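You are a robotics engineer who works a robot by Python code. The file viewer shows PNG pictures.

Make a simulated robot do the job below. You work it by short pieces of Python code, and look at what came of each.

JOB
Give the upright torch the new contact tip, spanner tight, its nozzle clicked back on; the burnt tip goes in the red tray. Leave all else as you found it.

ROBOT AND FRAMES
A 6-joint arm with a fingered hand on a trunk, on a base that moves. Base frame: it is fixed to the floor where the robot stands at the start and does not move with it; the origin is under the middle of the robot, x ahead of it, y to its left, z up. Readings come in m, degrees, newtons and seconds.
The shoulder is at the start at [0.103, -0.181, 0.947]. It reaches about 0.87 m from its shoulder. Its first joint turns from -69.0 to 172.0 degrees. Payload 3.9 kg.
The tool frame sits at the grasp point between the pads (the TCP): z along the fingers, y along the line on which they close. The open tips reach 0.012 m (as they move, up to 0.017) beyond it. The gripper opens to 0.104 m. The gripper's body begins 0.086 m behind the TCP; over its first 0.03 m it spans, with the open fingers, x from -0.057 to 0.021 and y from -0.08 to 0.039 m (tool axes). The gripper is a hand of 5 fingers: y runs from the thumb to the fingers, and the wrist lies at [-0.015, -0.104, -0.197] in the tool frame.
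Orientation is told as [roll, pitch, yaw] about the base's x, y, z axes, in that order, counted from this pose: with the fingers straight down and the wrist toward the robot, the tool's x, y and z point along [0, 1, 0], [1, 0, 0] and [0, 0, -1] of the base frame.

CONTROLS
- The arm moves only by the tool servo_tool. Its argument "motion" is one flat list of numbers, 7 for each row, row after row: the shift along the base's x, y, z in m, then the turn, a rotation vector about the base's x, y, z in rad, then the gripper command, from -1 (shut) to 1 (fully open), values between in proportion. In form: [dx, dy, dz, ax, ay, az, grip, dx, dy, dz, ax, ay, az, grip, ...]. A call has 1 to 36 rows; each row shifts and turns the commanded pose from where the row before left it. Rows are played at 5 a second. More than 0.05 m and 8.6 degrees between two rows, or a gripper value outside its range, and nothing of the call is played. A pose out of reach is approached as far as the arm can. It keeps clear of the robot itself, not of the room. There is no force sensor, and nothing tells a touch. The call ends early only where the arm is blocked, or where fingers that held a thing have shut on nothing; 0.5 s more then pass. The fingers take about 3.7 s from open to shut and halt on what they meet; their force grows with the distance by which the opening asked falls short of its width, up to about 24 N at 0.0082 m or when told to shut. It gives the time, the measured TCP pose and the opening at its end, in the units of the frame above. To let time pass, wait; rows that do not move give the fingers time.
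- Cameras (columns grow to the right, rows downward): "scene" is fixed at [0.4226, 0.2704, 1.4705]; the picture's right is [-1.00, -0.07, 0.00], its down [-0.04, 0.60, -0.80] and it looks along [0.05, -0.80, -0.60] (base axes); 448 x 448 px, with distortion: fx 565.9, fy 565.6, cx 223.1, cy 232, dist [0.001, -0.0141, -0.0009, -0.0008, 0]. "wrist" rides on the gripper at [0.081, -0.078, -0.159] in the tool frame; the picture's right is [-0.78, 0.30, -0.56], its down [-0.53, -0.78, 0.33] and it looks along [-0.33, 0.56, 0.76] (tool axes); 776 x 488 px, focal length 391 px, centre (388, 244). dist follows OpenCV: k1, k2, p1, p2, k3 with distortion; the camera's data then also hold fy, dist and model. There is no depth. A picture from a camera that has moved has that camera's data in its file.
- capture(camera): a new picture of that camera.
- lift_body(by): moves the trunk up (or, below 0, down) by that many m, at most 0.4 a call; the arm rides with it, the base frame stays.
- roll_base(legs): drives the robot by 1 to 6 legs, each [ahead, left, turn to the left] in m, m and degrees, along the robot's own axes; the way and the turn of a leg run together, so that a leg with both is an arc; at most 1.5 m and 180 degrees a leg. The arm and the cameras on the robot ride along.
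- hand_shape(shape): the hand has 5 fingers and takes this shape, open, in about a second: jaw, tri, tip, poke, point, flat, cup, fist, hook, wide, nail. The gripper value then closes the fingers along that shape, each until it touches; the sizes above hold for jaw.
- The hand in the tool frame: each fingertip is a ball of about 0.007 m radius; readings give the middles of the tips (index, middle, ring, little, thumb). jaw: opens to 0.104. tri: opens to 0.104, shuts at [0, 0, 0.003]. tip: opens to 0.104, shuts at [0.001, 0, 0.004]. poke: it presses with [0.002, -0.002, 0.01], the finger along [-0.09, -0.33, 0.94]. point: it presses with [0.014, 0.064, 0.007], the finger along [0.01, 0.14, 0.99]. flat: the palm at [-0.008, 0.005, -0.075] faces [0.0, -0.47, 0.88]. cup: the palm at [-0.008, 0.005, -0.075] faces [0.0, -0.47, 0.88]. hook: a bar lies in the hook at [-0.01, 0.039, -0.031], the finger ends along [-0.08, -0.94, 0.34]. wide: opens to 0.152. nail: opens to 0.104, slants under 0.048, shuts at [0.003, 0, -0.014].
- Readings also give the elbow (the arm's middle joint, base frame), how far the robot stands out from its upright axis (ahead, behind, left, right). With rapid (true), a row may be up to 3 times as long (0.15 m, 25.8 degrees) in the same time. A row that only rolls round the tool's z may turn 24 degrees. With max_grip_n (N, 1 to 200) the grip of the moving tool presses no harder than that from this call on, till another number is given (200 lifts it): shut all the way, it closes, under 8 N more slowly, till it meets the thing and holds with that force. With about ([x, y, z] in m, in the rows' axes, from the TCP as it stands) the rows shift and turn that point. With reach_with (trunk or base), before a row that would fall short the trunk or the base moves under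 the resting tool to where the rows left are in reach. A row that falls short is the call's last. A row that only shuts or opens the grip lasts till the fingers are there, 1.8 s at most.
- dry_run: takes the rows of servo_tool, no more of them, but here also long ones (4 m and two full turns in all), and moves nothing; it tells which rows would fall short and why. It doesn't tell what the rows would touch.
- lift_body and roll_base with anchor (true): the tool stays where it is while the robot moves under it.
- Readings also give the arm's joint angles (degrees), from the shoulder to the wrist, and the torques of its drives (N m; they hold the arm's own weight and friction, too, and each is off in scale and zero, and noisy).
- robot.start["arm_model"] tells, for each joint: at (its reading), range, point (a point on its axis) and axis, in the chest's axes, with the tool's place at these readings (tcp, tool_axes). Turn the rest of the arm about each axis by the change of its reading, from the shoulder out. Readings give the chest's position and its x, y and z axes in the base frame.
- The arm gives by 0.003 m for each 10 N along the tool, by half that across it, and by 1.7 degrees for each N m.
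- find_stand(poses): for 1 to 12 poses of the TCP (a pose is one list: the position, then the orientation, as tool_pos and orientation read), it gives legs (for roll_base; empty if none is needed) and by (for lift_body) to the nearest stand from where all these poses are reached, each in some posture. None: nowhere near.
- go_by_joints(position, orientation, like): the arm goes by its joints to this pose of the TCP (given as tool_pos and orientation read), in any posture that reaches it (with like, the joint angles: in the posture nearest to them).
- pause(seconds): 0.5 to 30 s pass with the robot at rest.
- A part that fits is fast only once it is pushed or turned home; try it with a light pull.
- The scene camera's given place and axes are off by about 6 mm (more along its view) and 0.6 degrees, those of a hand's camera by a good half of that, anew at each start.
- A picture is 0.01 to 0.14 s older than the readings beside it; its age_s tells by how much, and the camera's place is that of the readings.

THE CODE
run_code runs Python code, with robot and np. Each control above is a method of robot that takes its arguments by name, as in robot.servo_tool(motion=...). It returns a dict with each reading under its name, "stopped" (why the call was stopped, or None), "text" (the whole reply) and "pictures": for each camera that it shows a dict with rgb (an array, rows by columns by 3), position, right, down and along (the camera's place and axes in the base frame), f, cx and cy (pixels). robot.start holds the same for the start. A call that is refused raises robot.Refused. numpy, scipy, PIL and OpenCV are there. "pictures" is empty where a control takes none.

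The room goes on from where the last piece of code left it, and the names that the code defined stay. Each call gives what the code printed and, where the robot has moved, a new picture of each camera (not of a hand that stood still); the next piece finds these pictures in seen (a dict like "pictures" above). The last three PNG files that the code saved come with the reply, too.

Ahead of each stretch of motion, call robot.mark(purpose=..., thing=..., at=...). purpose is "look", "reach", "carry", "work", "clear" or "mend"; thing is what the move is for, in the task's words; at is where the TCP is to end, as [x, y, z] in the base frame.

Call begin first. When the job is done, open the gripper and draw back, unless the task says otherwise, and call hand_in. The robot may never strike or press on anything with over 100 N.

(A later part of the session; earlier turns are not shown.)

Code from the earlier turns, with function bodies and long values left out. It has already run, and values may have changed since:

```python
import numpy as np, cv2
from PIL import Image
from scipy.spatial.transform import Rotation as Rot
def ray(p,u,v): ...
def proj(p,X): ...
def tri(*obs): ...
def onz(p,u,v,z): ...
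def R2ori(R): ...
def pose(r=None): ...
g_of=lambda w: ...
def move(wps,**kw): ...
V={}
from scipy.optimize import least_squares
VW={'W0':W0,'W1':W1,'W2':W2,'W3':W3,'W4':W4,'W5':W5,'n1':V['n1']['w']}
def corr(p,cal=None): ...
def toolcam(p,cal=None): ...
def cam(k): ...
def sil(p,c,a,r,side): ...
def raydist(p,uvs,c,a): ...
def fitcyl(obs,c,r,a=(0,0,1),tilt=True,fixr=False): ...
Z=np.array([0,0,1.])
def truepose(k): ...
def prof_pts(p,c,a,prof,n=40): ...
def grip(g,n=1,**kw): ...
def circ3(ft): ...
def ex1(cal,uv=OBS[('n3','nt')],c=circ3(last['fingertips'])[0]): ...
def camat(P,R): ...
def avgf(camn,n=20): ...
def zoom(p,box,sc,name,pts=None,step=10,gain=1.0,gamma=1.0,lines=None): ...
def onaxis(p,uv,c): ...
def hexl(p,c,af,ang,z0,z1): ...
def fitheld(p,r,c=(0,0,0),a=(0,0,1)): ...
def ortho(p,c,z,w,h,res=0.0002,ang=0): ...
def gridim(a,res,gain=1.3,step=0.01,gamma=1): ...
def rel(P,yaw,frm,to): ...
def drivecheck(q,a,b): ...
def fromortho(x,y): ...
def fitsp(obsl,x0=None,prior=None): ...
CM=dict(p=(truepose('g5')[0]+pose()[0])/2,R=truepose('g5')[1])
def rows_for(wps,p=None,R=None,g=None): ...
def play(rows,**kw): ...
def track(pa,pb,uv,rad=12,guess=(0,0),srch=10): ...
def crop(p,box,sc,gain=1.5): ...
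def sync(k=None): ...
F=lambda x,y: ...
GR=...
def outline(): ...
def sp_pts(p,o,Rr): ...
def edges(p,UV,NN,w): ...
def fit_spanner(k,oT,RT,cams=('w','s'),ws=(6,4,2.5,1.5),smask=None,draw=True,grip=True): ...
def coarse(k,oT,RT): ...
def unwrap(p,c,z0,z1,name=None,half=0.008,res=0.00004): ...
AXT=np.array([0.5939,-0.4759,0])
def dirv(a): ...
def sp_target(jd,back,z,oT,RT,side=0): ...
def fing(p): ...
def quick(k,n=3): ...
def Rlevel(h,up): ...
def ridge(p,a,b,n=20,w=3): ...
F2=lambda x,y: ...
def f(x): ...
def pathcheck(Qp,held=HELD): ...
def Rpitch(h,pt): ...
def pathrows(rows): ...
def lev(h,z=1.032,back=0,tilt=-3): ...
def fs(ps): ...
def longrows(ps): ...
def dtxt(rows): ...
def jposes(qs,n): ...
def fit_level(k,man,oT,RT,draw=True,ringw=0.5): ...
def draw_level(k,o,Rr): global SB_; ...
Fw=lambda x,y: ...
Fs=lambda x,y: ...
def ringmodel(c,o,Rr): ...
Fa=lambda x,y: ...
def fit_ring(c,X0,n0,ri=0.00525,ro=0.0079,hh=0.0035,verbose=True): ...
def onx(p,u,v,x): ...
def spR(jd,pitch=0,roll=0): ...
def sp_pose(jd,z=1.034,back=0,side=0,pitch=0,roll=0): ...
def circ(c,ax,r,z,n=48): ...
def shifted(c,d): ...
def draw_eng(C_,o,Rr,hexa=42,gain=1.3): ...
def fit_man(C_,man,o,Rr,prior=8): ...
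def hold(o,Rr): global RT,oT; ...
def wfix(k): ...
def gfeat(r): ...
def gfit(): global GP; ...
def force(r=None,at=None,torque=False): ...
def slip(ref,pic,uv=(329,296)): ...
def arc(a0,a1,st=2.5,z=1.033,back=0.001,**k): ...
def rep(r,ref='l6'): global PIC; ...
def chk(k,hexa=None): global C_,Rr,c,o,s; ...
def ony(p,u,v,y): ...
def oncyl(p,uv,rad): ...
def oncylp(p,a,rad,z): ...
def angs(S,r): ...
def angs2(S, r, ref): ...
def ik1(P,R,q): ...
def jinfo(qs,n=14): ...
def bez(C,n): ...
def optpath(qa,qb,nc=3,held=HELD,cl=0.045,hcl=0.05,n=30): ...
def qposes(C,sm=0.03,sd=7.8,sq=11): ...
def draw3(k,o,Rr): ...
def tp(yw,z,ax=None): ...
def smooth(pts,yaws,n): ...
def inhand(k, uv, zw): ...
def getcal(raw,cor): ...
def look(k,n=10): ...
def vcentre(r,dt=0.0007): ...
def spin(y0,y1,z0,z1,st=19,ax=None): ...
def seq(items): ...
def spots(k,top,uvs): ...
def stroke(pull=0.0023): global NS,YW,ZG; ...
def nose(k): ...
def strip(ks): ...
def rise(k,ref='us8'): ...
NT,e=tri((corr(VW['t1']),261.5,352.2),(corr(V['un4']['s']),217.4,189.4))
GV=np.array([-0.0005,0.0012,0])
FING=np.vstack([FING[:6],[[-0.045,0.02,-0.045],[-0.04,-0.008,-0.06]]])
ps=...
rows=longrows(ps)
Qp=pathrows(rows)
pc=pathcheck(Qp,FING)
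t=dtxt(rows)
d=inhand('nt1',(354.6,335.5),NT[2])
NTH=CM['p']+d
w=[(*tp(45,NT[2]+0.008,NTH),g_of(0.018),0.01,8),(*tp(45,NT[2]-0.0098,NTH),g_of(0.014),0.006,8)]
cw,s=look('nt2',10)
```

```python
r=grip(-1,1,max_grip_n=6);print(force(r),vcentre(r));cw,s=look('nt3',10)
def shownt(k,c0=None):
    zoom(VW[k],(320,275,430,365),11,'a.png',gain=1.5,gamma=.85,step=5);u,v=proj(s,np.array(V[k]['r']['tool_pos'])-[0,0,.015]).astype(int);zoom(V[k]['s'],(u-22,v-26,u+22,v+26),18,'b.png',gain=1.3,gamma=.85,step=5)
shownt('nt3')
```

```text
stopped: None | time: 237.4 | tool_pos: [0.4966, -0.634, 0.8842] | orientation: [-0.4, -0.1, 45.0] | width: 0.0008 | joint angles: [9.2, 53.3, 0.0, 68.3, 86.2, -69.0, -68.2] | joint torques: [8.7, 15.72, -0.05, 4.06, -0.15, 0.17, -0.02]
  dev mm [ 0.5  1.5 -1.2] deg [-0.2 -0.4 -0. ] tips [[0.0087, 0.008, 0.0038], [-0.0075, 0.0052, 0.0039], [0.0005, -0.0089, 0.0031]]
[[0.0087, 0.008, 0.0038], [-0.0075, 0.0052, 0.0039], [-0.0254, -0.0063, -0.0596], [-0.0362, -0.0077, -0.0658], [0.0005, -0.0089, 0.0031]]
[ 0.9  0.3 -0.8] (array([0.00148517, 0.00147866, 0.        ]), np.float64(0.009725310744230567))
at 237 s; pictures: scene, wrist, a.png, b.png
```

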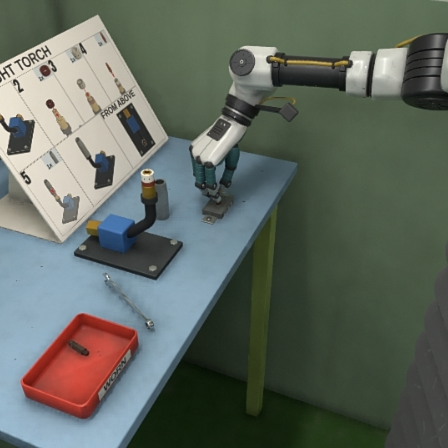

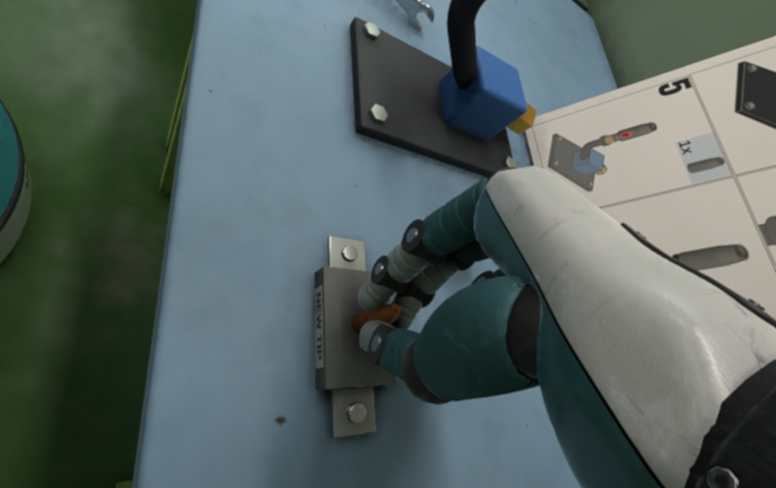

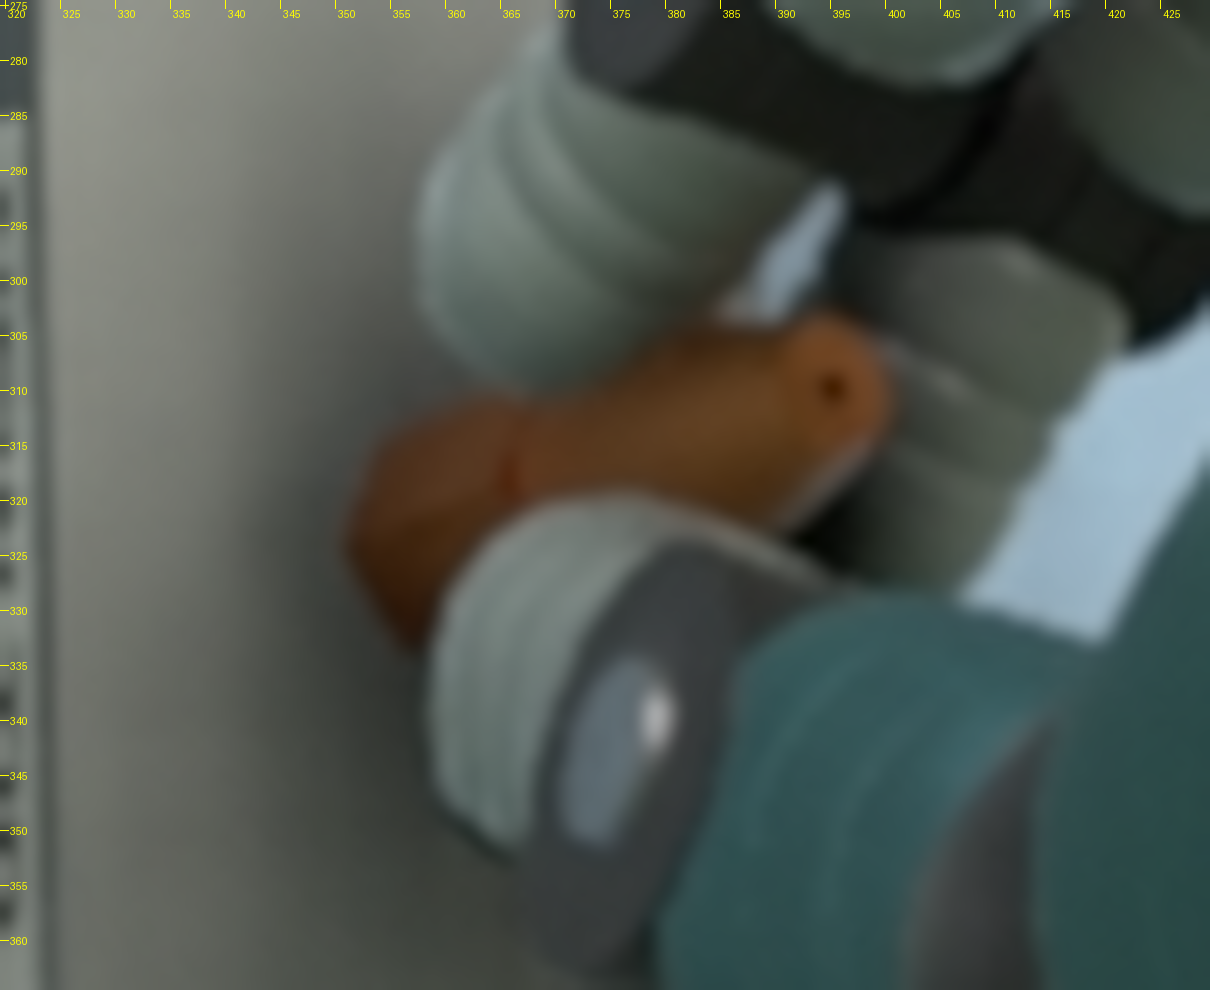

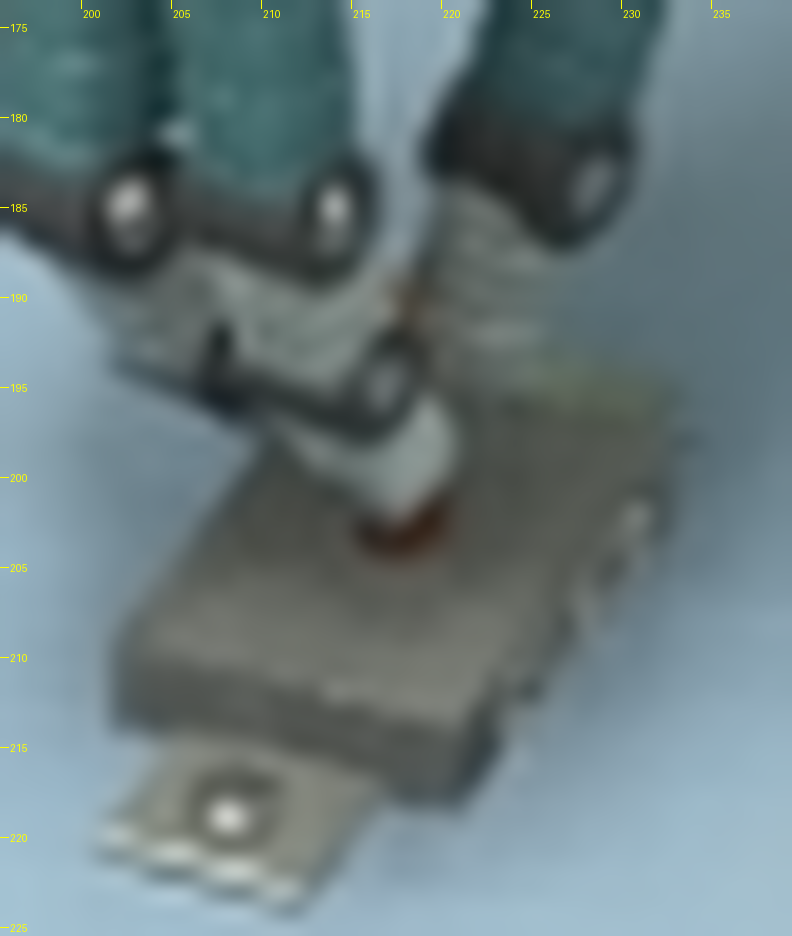

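```python
robot.mark(purpose='carry',thing='new contact tip',at=(AXT+[0,0,1.05]).round(3).tolist())
P=CM['p'].copy();r=move([(P+[0,0,0.008],None,None,0.004),(P+[0,0,0.02],None,None,0.012)]);cw,s=look('nt4',10);t,q=track(VW['nt3'],VW['nt4'],(393,311),8);print(t,q,force(r))
if np.abs(t).max()<5 and q>0.8:
    sync('nt4');GV=np.array([0.0003,0.002,0])
    ps=smooth([CM['p'],CM['p']+[-0.01,0.0,0.13],[0.52,-0.56,1.10],tp(58,1.063)[0]],[[0,0,45],[0,0,48],[0,0,54],[0,0,58]],14)
    rows=longrows(ps);Qp=pathrows(rows);pc=pathcheck(Qp,np.vstack([FING,[0,0,0.028]]));print(len(rows),pc,np.array([p for p,_ in ps[-4:]]).round(3));t=dtxt(rows);print(t)
    if t.startswith('every') and pc['torch']>0.02 and pc['held']['torch']>=0.0:
        r=play(rows);cw,s=look('nt5',14);shownt('nt5');print(track(VW['nt4'],VW['nt5'],(393,311),8),force(r))
else:shownt('nt4')
```

```text
stopped: None | time: 238.8 | tool_pos: [0.4968, -0.635, 0.9046] | orientation: [-0.4, -0.1, 45.0] | width: 0.0 | joint angles: [7.2, 56.1, 0.0, 72.4, 88.2, -68.6, -65.0] | joint torques: [8.83, 16.16, -0.22, 4.1, -0.03, 0.35, 0.0]
  dev mm [ 0.7  0.5 -0.8] deg [-0.2 -0.4 -0. ] tips [[0.0107, 0.0072, 0.0039], [-0.0086, 0.0045, 0.0042], [0.0, -0.0079, 0.0031]]
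[-1.  -1.7] 0.65 [ 0.3  0.  -1.5]
at 239 s; pictures: scene, wrist, a.png, b.png
```

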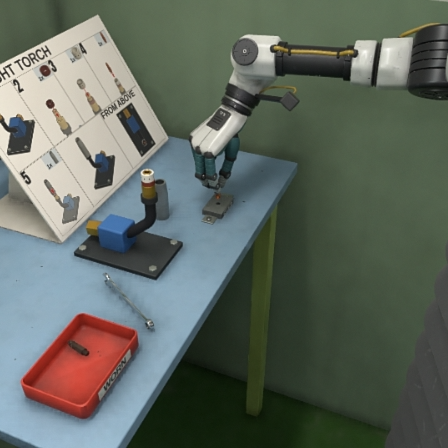

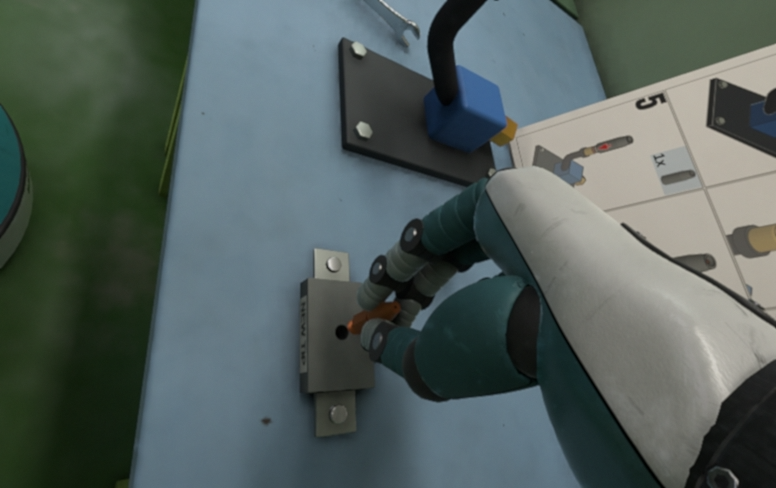

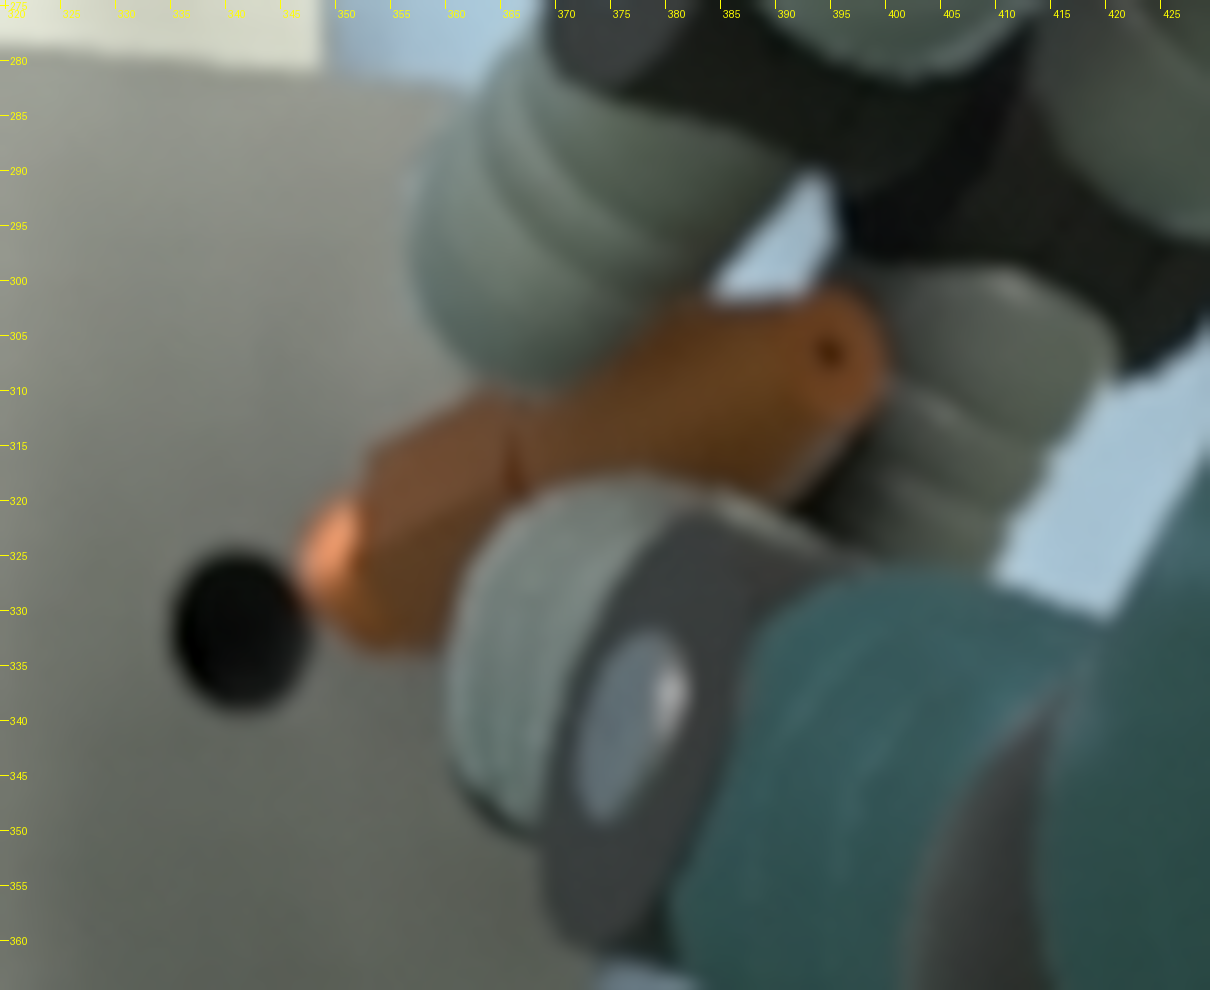

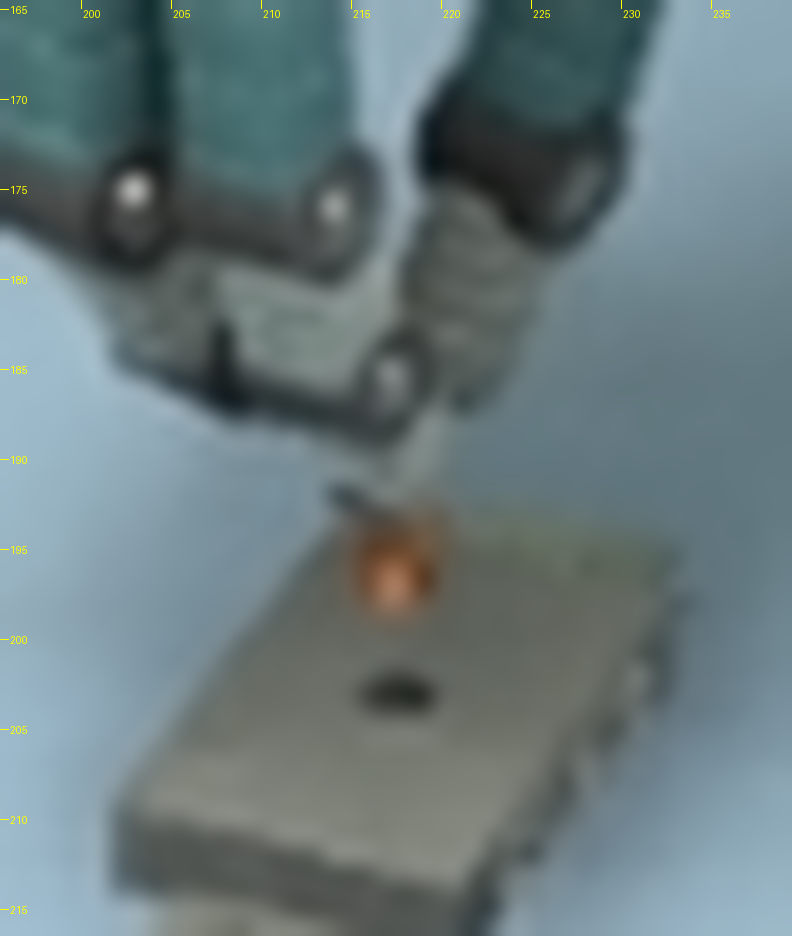

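```python
sync('nt4');GV=np.array([0.0003,0.002,0])
ps=smooth([CM['p'],CM['p']+[-0.01,0.0,0.13],[0.53,-0.55,1.11],tp(58,1.063)[0]],[[0,0,45],[0,0,48],[0,0,54],[0,0,58]],14)
rows=longrows(ps);Qp=pathrows(rows);pc=pathcheck(Qp,np.vstack([FING,[0,0,0.028]]));print(len(rows),pc,np.array([p for p,_ in ps[-4:]]).round(3));t=dtxt(rows);print(t)
if t.startswith('every') and pc['torch']>0.02:
    r=play(rows,max_grip_n=4.5);cw,s=look('nt5',14);shownt('nt5');print(force(r),vcentre(r))
```

```text
14 {'torch': 0.033, 'card': 0.192, 'block': 0.132, 'newtip': 0.063, 'noz': 0.056, 'wall': 0.103, 'table': 0.207, 'held': {'torch': 0.007, 'card': 0.2, 'block': 0.127, 'newtip': 0.006, 'noz': 0.073}, 'minz': 0.9} [[ 0.555 -0.526  1.077]
 [ 0.567 -0.509  1.076]
 [ 0.58  -0.493  1.071]
 [ 0.593 -0.478  1.063]]
every row is in reach
stopped: None | time: 242.5 | tool_pos: [0.5966, -0.4766, 1.0636] | orientation: [0.2, -0.1, 58.1] | width: 0.0 | joint angles: [32.7, 39.2, 0.0, 89.1, 69.5, -98.5, -45.8] | joint torques: [14.98, 8.81, -0.18, 5.66, -0.1, 0.53, 0.0]
  dev mm [3.5 1.2 0.6] deg [0.2 0.1 0.1] tips [[0.0091, 0.0083, 0.0042], [-0.0086, 0.0045, 0.0042], [-0.0013, -0.009, 0.0029]]
[ 0.  -0.1 -0.8] (array([0.00126712, 0.00166236, 0.        ]), np.float64(0.01026704595477032))
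at 243 s; pictures: scene, wrist, a.png, b.png
```

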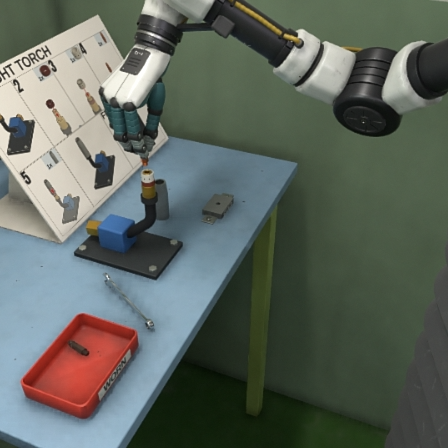

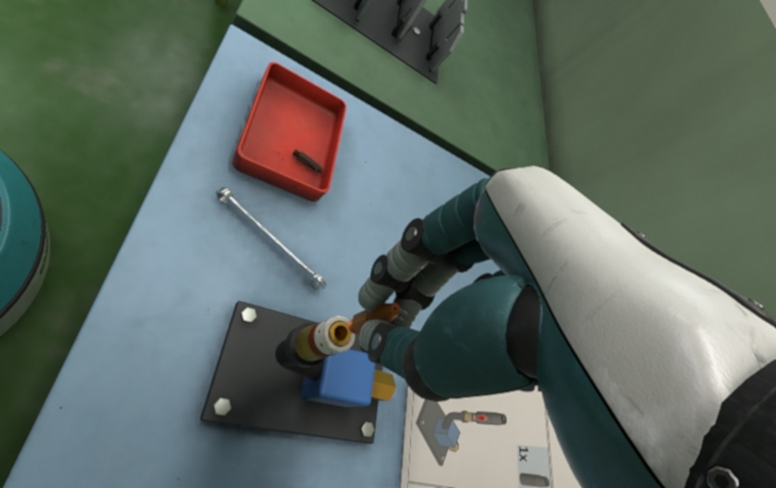

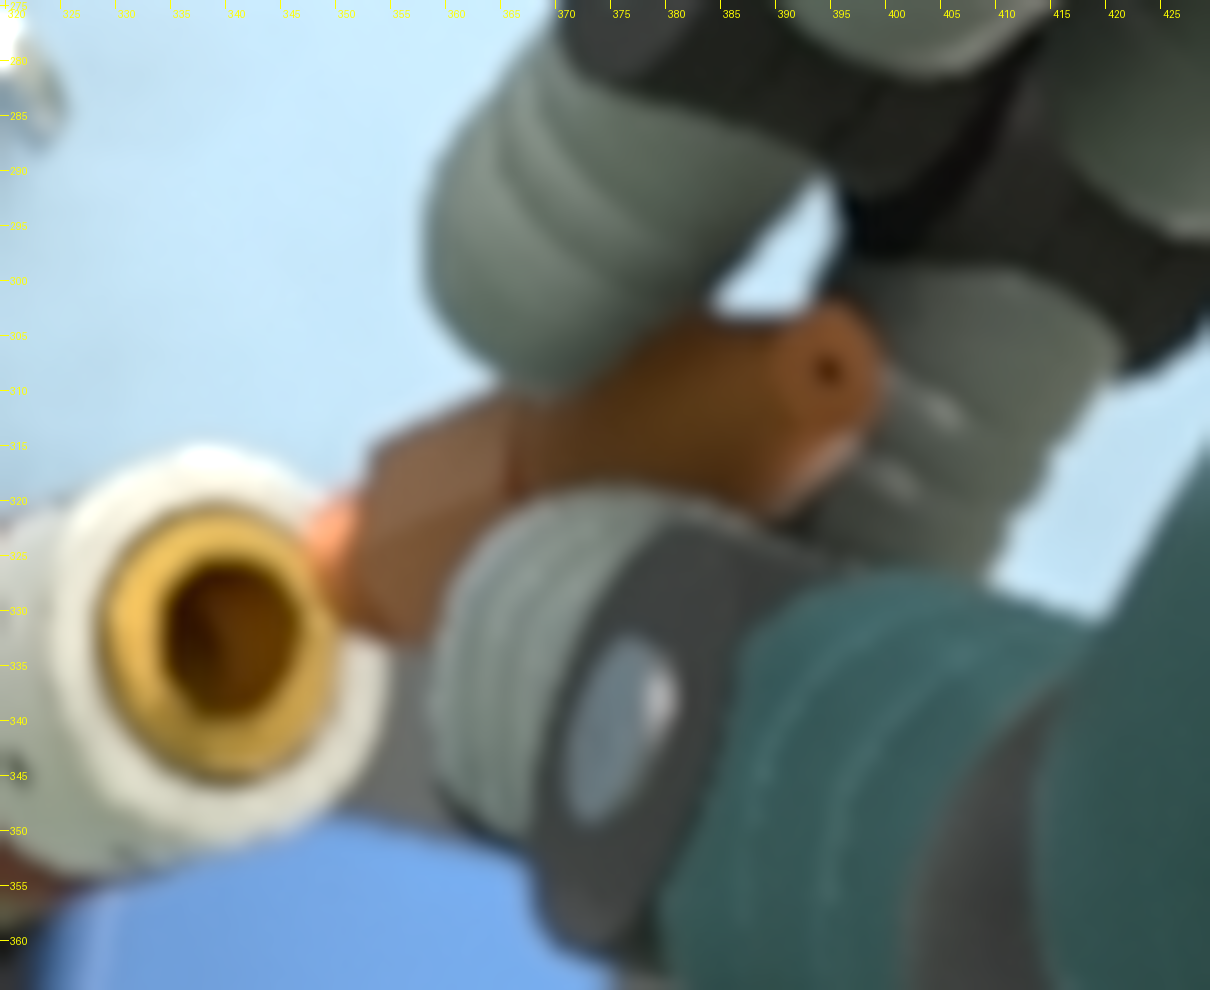

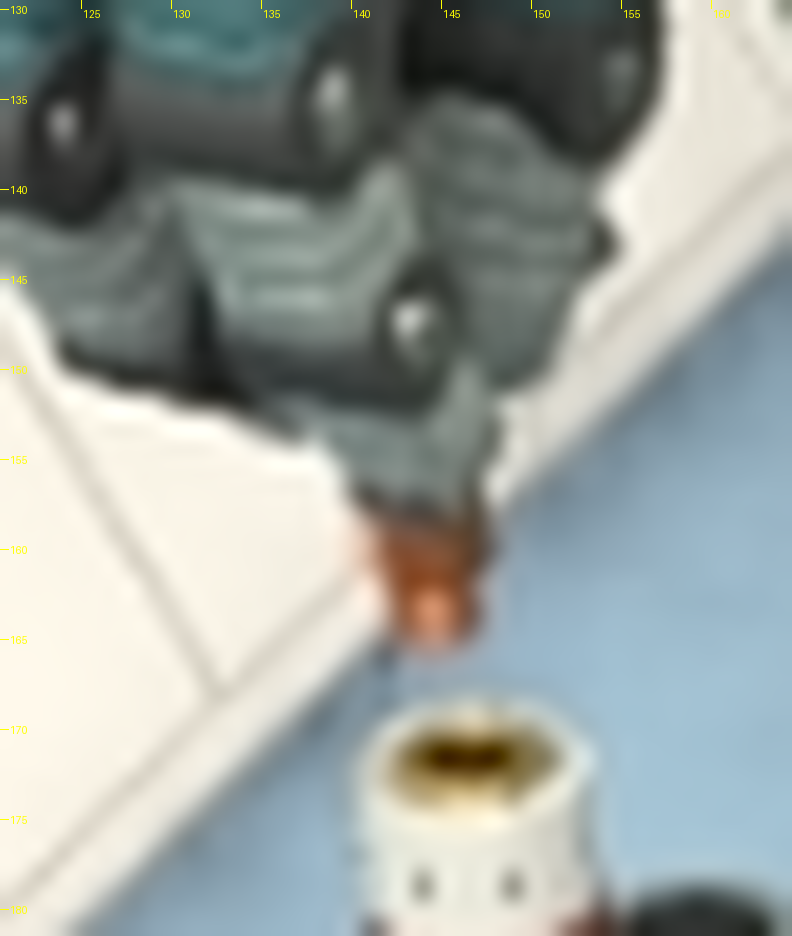

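```python
LT=0.0370;LH=0.0308;BORE=np.array([0.5944,-0.4750,1.0243])
def frame(u,ph):
    u=u/np.linalg.norm(u);e1=dirv(ph)-u*(u@dirv(ph));e1/=np.linalg.norm(e1);return np.c_[e1,np.cross(u,e1),u]
def tiplines(c_,B,u,ph):
    M=frame(u,ph);a=np.linspace(0,2*np.pi,37);h=np.radians(60*np.arange(7));C=lambda r,z,a=a:proj(c_,B+np.c_[r*np.cos(a),r*np.sin(a),0*a+z]@M.T)
    return [C(0.004,0),C(0.0028,LT),C(0.00577,LT-LH,h),C(0.00577,LT-LH+0.013,h),proj(c_,[B,B+LT*M[:,2]])]
def fixcams(k,bw,bs=(146.5,171.6)):
    p,R=truepose(k);c_=camat(p,Rot.from_matrix([R,pose(V[k]['r'])[1],CM['R']]).mean().as_matrix());c_=dict(c_,rgb=VW[k]['rgb']);s_=corr(V[k]['s']);s_=shifted(s_,np.array(bs)-proj(s_,BORE))
    o_,d=ray(c_,*bw);X=o_+d*((BORE-o_)@d);return dict(c_,position=c_['position']+BORE-X),s_
def drawfit(cw,s,B,u,ph):
    ims=[]
    for c_,Bx,sc in((cw,(322,295,406,350),11),(s,(134,152,158,178),24)):
        col=[]
        for L in(None,tiplines(c_,B,u,ph)+[circ(c_,BORE,0.00425,BORE[2]),circ(c_,BORE,0.0072,BORE[2])]):zoom(c_,Bx,sc,'a.png',gain=1.5 if c_ is cw else 1.15,gamma=.85,lines=L,step=5);col.append(np.array(Image.open('a.png'))[:600])
        ims.append(np.vstack(col))
    Image.fromarray(np.hstack(ims)).save('a.png')
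def fittip(cw,s,nose,hexv,stubL,stubS,ph0):
    def f(x):
        B=x[:3];M=frame(np.r_[x[3:5],1],x[5]);h=np.radians([-60,0,60]);H=proj(cw,B+np.c_[0.00577*np.cos(h),0.00577*np.sin(h),0*h+LT-LH]@M.T)
        out=[(proj(cw,B+LT*M[:,2])-nose)*2]+[(H[i]-v)*0.7 for i,v in enumerate(hexv) if v is not None]
        if stubL is not None:a=np.linspace(0,6.28,200);C=proj(cw,B+np.c_[0.004*np.cos(a),0.004*np.sin(a),0*a]@M.T);out+=[[np.linalg.norm(C-v,axis=1).min()*np.sign(np.linalg.norm(v-C.mean(0))-np.linalg.norm(C[np.linalg.norm(C-v,axis=1).argmin()]-C.mean(0))) for v in np.array(stubL)]]
        out+=[(proj(s,B)-stubS)*[2.5,1.5]];return np.concatenate(out)
    s_=least_squares(f,np.r_[BORE+[0,0,0.005],0,0,ph0],x_scale=[.001]*3+[.03,.03,5],diff_step=None);x=s_.x
    print('stub-bore mm',((x[:3]-BORE)*1000).round(2),'tilt x,y deg',np.degrees(x[3:5]).round(1),'hex',x[5].round(),'res',s_.fun.round(1));return x[:3],np.r_[x[3:5],1],x[5]
cw,s=fixcams('nt5',(340.3,332.6))
B,u,ph=fittip(cw,s,(394.8,308.2),[(353,315.3),(351.7,325.3),(356,333)],[(347.2,324),(349.5,320)],(144.5,164.4),185);drawfit(cw,s,B,u,ph)
c2=corr(VW['nt2']);N2=onz(c2,392.6,314,0.8952);zoom(c2,(330,295,410,345),14,'b.png',gain=1.5,gamma=.85,step=5,lines=tiplines(c2,N2-[0,0,LT],Z,177))
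```

```text
stub-bore mm [ 1.65  1.13 12.79] tilt x,y deg [2.4 2.7] hex 182.0 res [-0.   0.   0.3 -0.4 -0.8 -0.4  0.8  0.6  0.2  0.1  0.3  0.4]
at 243 s; pictures: a.png, b.png
```

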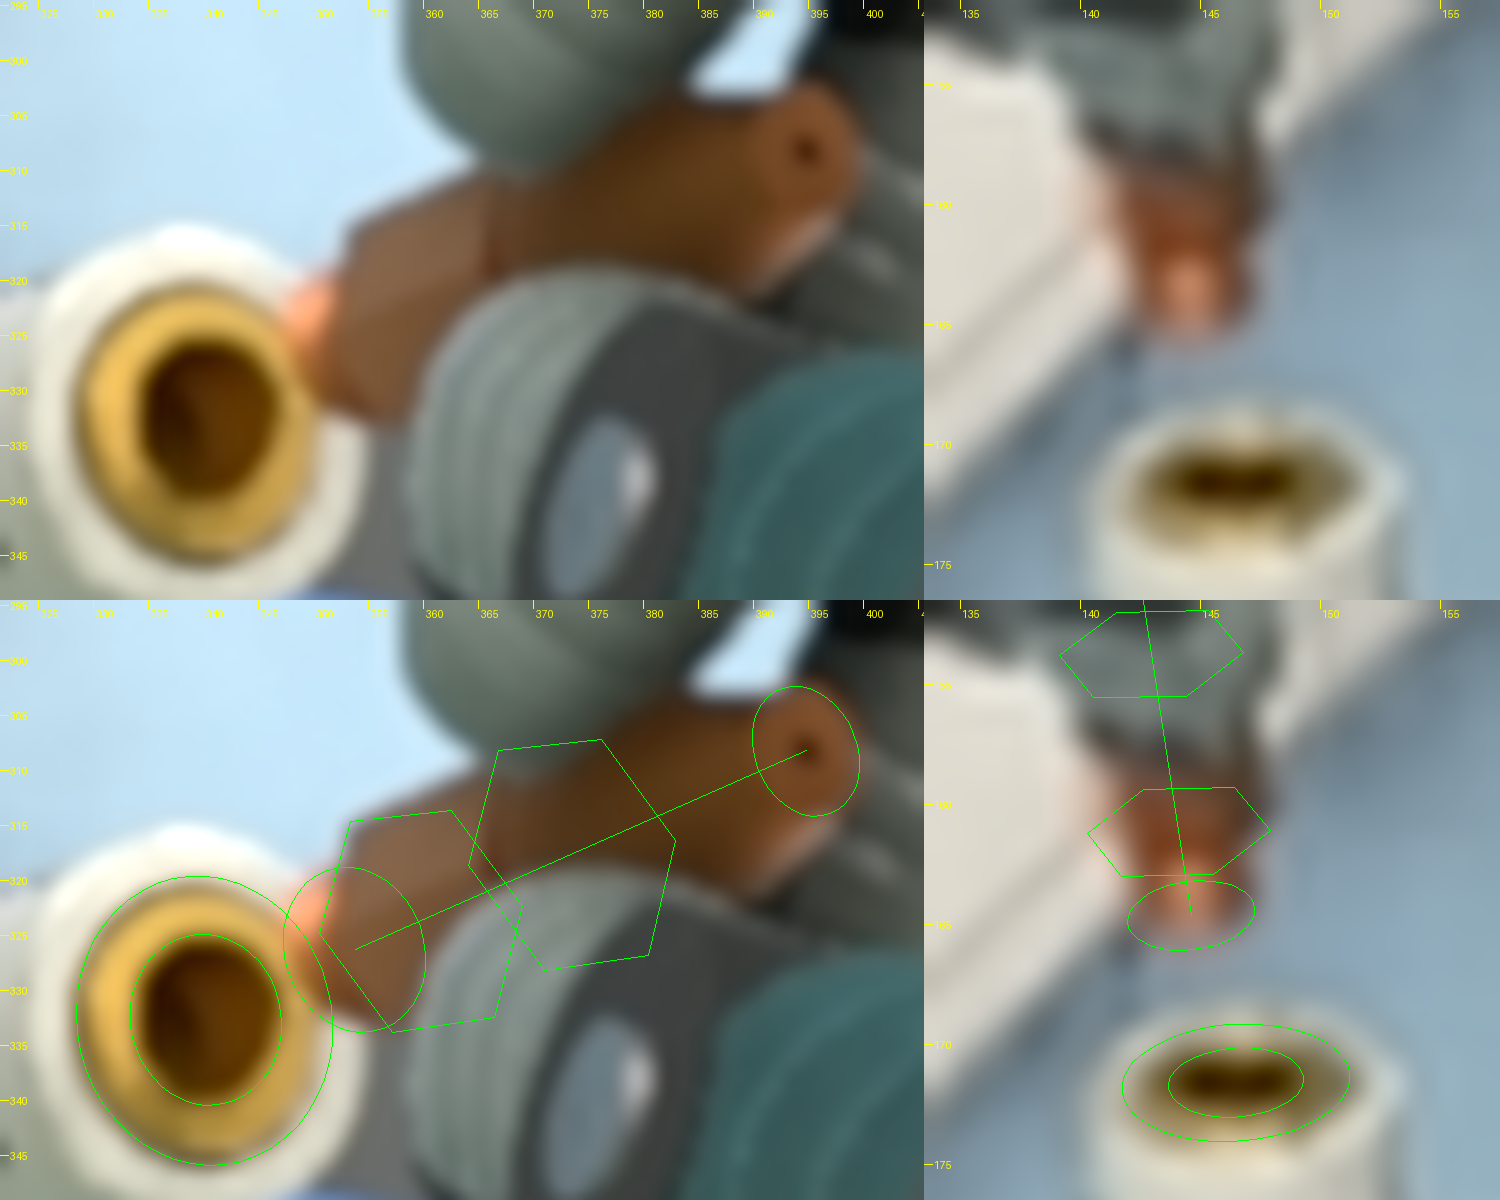

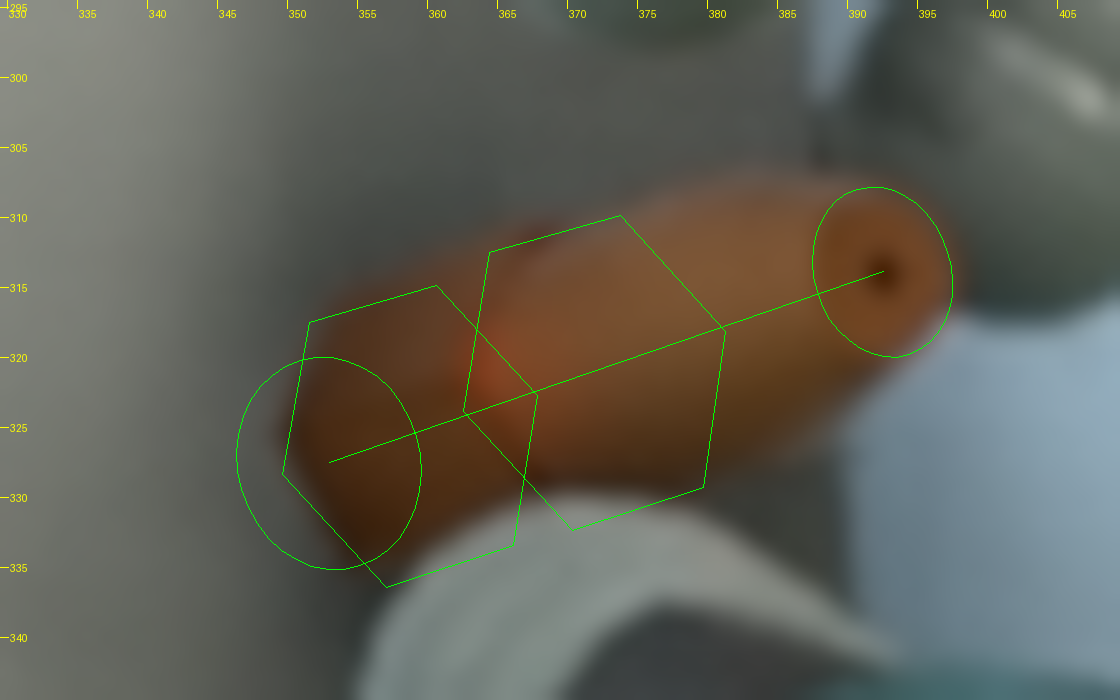

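```python
def holdtip(B,u):
    global bT,RU,YW0
    bT=CM['R'].T@(B-CM['p']);u=u/np.linalg.norm(u);ax=np.cross(u,Z);RU=Rot.from_rotvec(ax).as_matrix()@CM['R']
def tpose(h,dy=0,dxy=(0,0)):
    R=Rot.from_euler('z',dy,degrees=True).as_matrix()@RU;return BORE+[dxy[0],dxy[1],h]-R@bT,R
holdtip(B,u);print(bT,R2ori(RU))
r=move([(*tpose(0.007),None,0.004,2),(*tpose(0.0025),None,0.003,2)]);look('nt6',14);print(force(r))
def trk(ref,k,uv,rad,g=(0,0),cam='w',srch=6):
    f=lambda p:dict(p,rgb=np.repeat((np.asarray(p['rgb'],np.float32)@np.array([1.0,0,-0.6],np.float32))[...,None],3,2))
    return track(f(V[ref][cam]),f(V[k][cam]),uv,rad,g,srch)
print('nose',trk('nt5','nt6',(394.8,308.2),3),'hex',trk('nt5','nt6',(358,322),5),'diff',track(VW['nt5'],VW['nt6'],(315,338),13,(9,-3)),'scene',trk('nt5','nt6',(144.5,158),5,(1,6),'s'))
cw,s=fixcams('nt6',np.array([340.3,332.6])+1.1*track(VW['nt5'],VW['nt6'],(315,338),13,(9,-3))[0]);drawfit(cw,s,BORE+[0,0,0.0025],Z,182)
```

```text
[-0.00044685  0.00486216  0.02590582] [-0.60660856 -3.5913272  58.01901766]
stopped: None | time: 243.7 | tool_pos: [0.5903, -0.4788, 1.0529] | orientation: [-0.1, -3.3, 58.2] | width: 0.0 | joint angles: [28.9, 42.3, 0.0, 89.8, 74.6, -92.8, -47.3] | joint torques: [13.47, 9.85, -0.19, 5.15, -0.1, 0.58, -0.06]
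  dev mm [-0.1  1.3  0.6] deg [0.  0.6 0.2] tips [[0.0091, 0.0083, 0.0042], [-0.0086, 0.0045, 0.0042], [-0.0013, -0.009, 0.0029]]
[-0.3  0.2  0.5]
nose (array([0. , 0.1]), 0.89) hex (array([ 1.9, -2. ]), 0.86) diff (array([12.1, -3.7]), 0.97) scene (array([-3.7,  0. ]), 0.87)
at 244 s; pictures: scene, wrist, a.png
```

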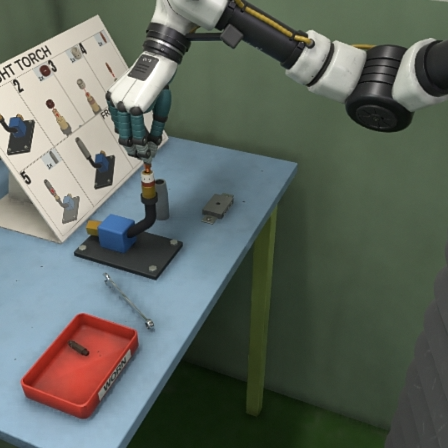

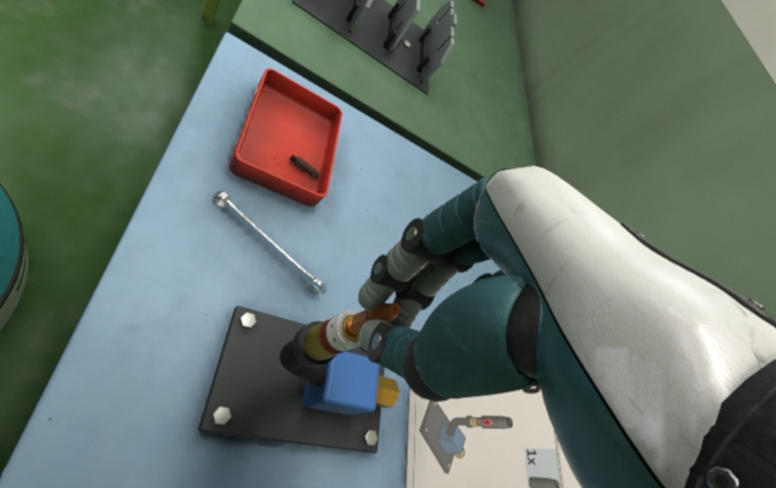

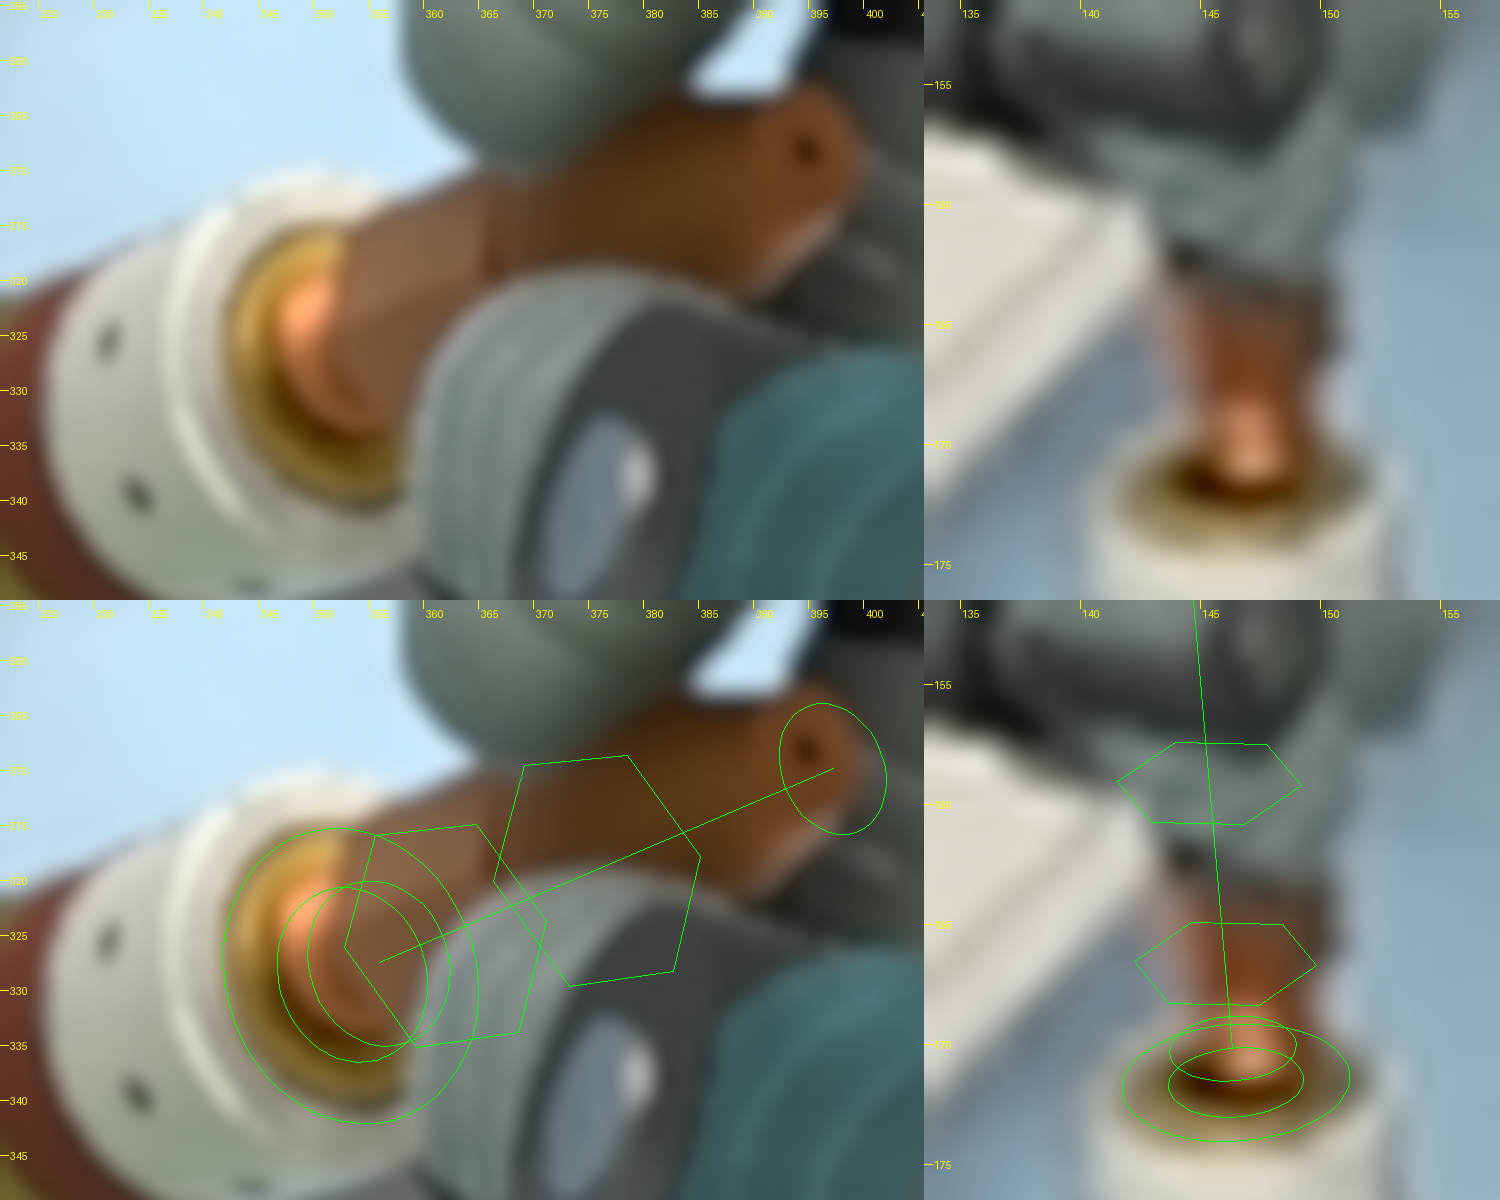

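```python
print('scene hand shift',track(V['nt5']['s'],V['nt6']['s'],(140,149),6,(3,6),3))
def ustub(k,v0,v1):
    a=np.asarray(V[k]['s']['rgb'],float)[v0:v1,138:156].mean(0);return np.c_[np.arange(138,156),a].round().astype(int).T
print(ustub('nt5',162,164));print(ustub('nt6',167,169))
cw,s=fixcams('nt6',(353.6,328.1))
B,u,ph=fittip(cw,s,(394.8,308.3),[(353,315.3),(351.7,325.3),(356,333)],[(347.2,324),(349.5,320),(354,334)],(147.0,170.3),182);drawfit(cw,s,B,u,ph)
```

```text
scene hand shift (array([3.9, 5.4]), 0.95)
[[138 139 140 141 142 143 144 145 146 147 148 149 150 151 152 153 154 155]
 [175 169 181 188 138  99 122 122  87  90 114 104 103 104 105 106 109 110]
 [171 164 171 170 106  54  68  70  50  75 120 122 125 126 128 129 132 134]
 [160 152 159 156  88  30  41  43  31  70 126 134 139 140 142 143 147 148]]
[[138 139 140 141 142 143 144 145 146 147 148 149 150 151 152 153 154 155]
 [152 112  90  87  88 100 111 101  91  99  88  75  99 130 123 118 117 116]
 [153 119 101 102 102 106 100  71  48  51  46  48  91 140 145 144 144 143]
 [149 119 107 111 112 112  96  56  25  25  22  32  86 146 157 159 159 158]]
stub-bore mm [-1.18  0.51  2.31] tilt x,y deg [0.1 0.1] hex 182.0 res [-0.   0.   0.3 -0.4 -0.9 -0.4  0.7  0.6  0.1  0.1  0.1  0.2  0.3]
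at 244 s; pictures: a.png
```

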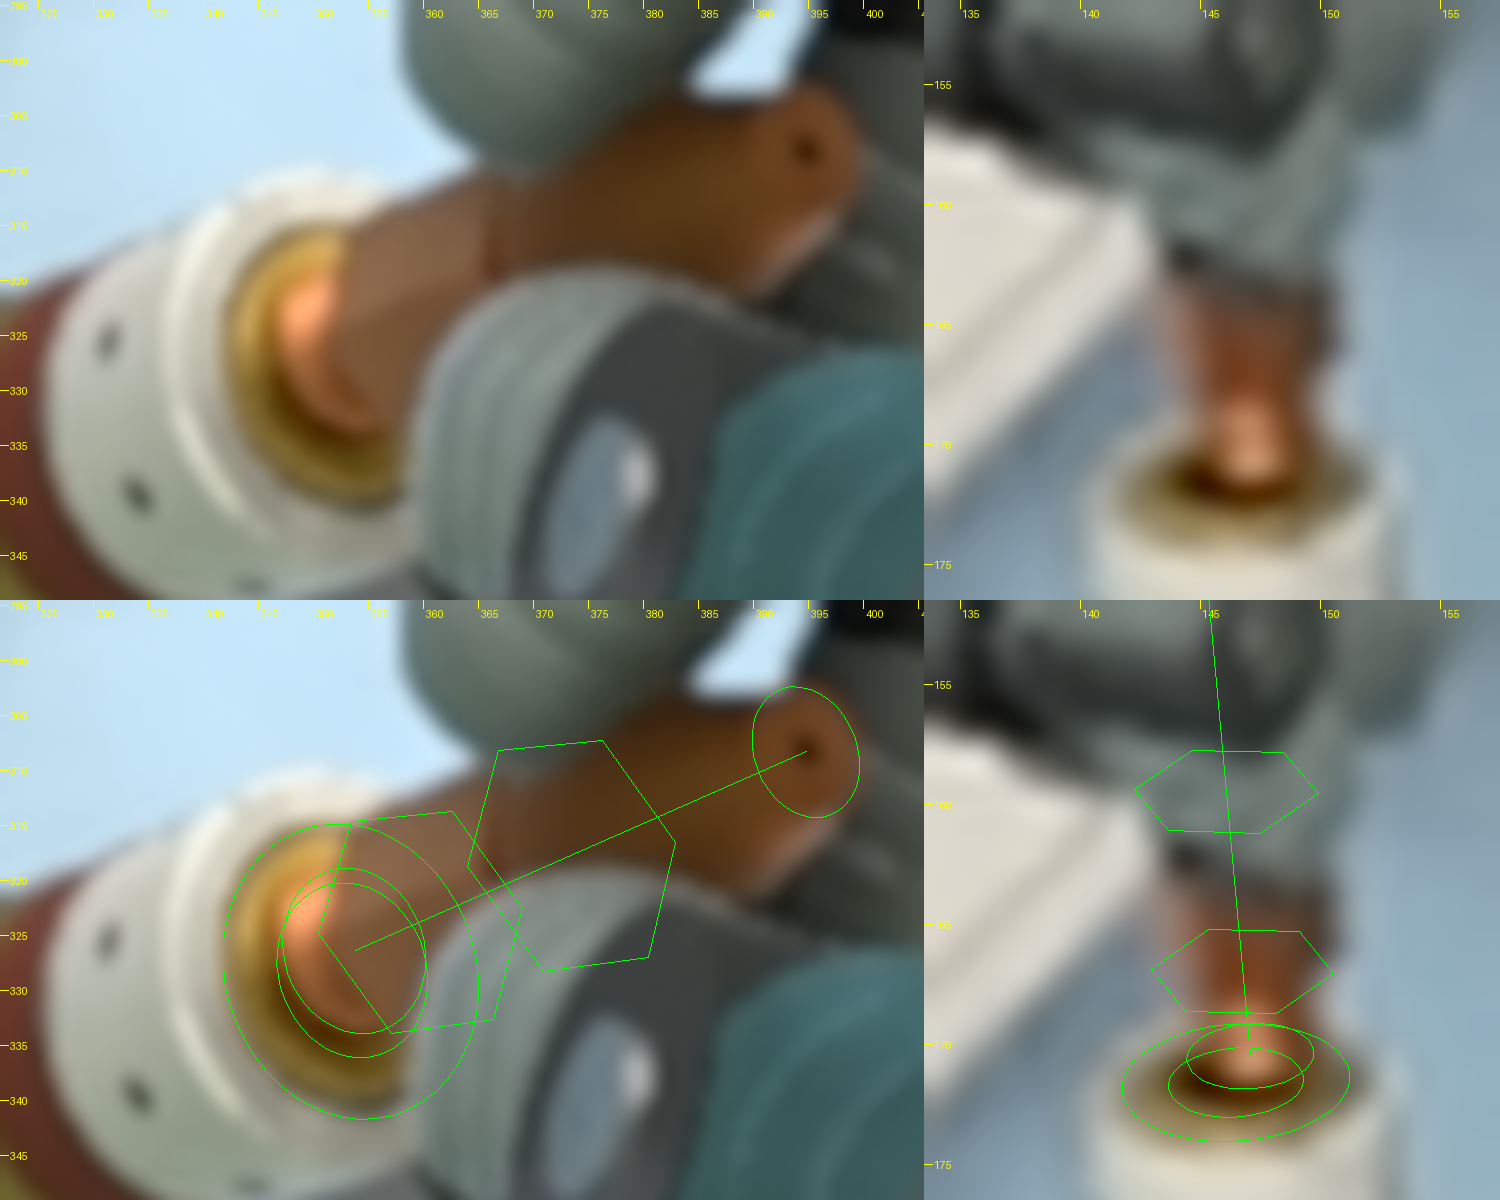

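```python
DXY=-(B-BORE)[:2];DH=0.0025-(B-BORE)[2]
r=move([(*tpose(0.0015+DH,0,DXY),None,0.003,2),(*tpose(0.0002+DH,0,DXY),None,0.003,2)]);print(force(r))
def remeasure(k,dy=0):
    global cw,s,B,u,ph
    look(k,12);n,q=trk('nt5',k,(394.8,308.2),3);d,q2=track(VW['nt6'],VW[k],(328,334),13,srch=8);sh,q3=track(V['nt6']['s'],V[k]['s'],(144,154),6,(0,1),4)
    h,q4=track(VW['nt6'],VW[k],(358,314),5,srch=5)
    print('nose',n.round(1),q,'hex',h.round(1),q4,'diffuser',d.round(1),q2,'hand in scene',sh.round(1),q3)
    cw,s=fixcams(k,np.array([353.6,328.1])+1.1*d)
    B,u,ph=fittip(cw,s,np.array([394.8,308.2])+n,np.array([(353,315.3),(351.7,325.3),(356,333)])+h,np.array([(347.2,324),(349.5,320),(354,334)])+h+(h-n)*.2,np.array([147.0,170.3])+sh,182);drawfit(cw,s,B,u,ph)
remeasure('nt7')
```

```text
stopped: None | time: 245.3 | tool_pos: [0.5918, -0.4805, 1.0508] | orientation: [-0.1, -3.3, 58.2] | width: 0.0 | joint angles: [29.1, 42.1, 0.0, 89.1, 74.4, -92.8, -47.8] | joint torques: [13.26, 11.29, -0.18, 5.55, -0.19, 0.51, -0.01]
  dev mm [0.3 0.1 0.6] deg [0.  0.6 0.2] tips [[0.0091, 0.0093, 0.0048], [-0.0086, 0.0045, 0.0042], [-0.0013, -0.009, 0.0029]]
[ 1.   1.5 -1.1]
nose [-0.5  0.8] 0.88 hex [ 0.2 -1.7] 0.97 diffuser [-0.4 -2.6] 0.99 hand in scene [-0.7  0.9] 0.98
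stub-bore mm [0.13 0.4  0.76] tilt x,y deg [-0.9 -2.1] hex 183.0 res [ 0.  -0.   0.2 -0.4 -1.  -0.2  0.6  0.7  0.1  0.1  0.1  0.1  0.2]
at 245 s; pictures: scene, wrist, a.png
```

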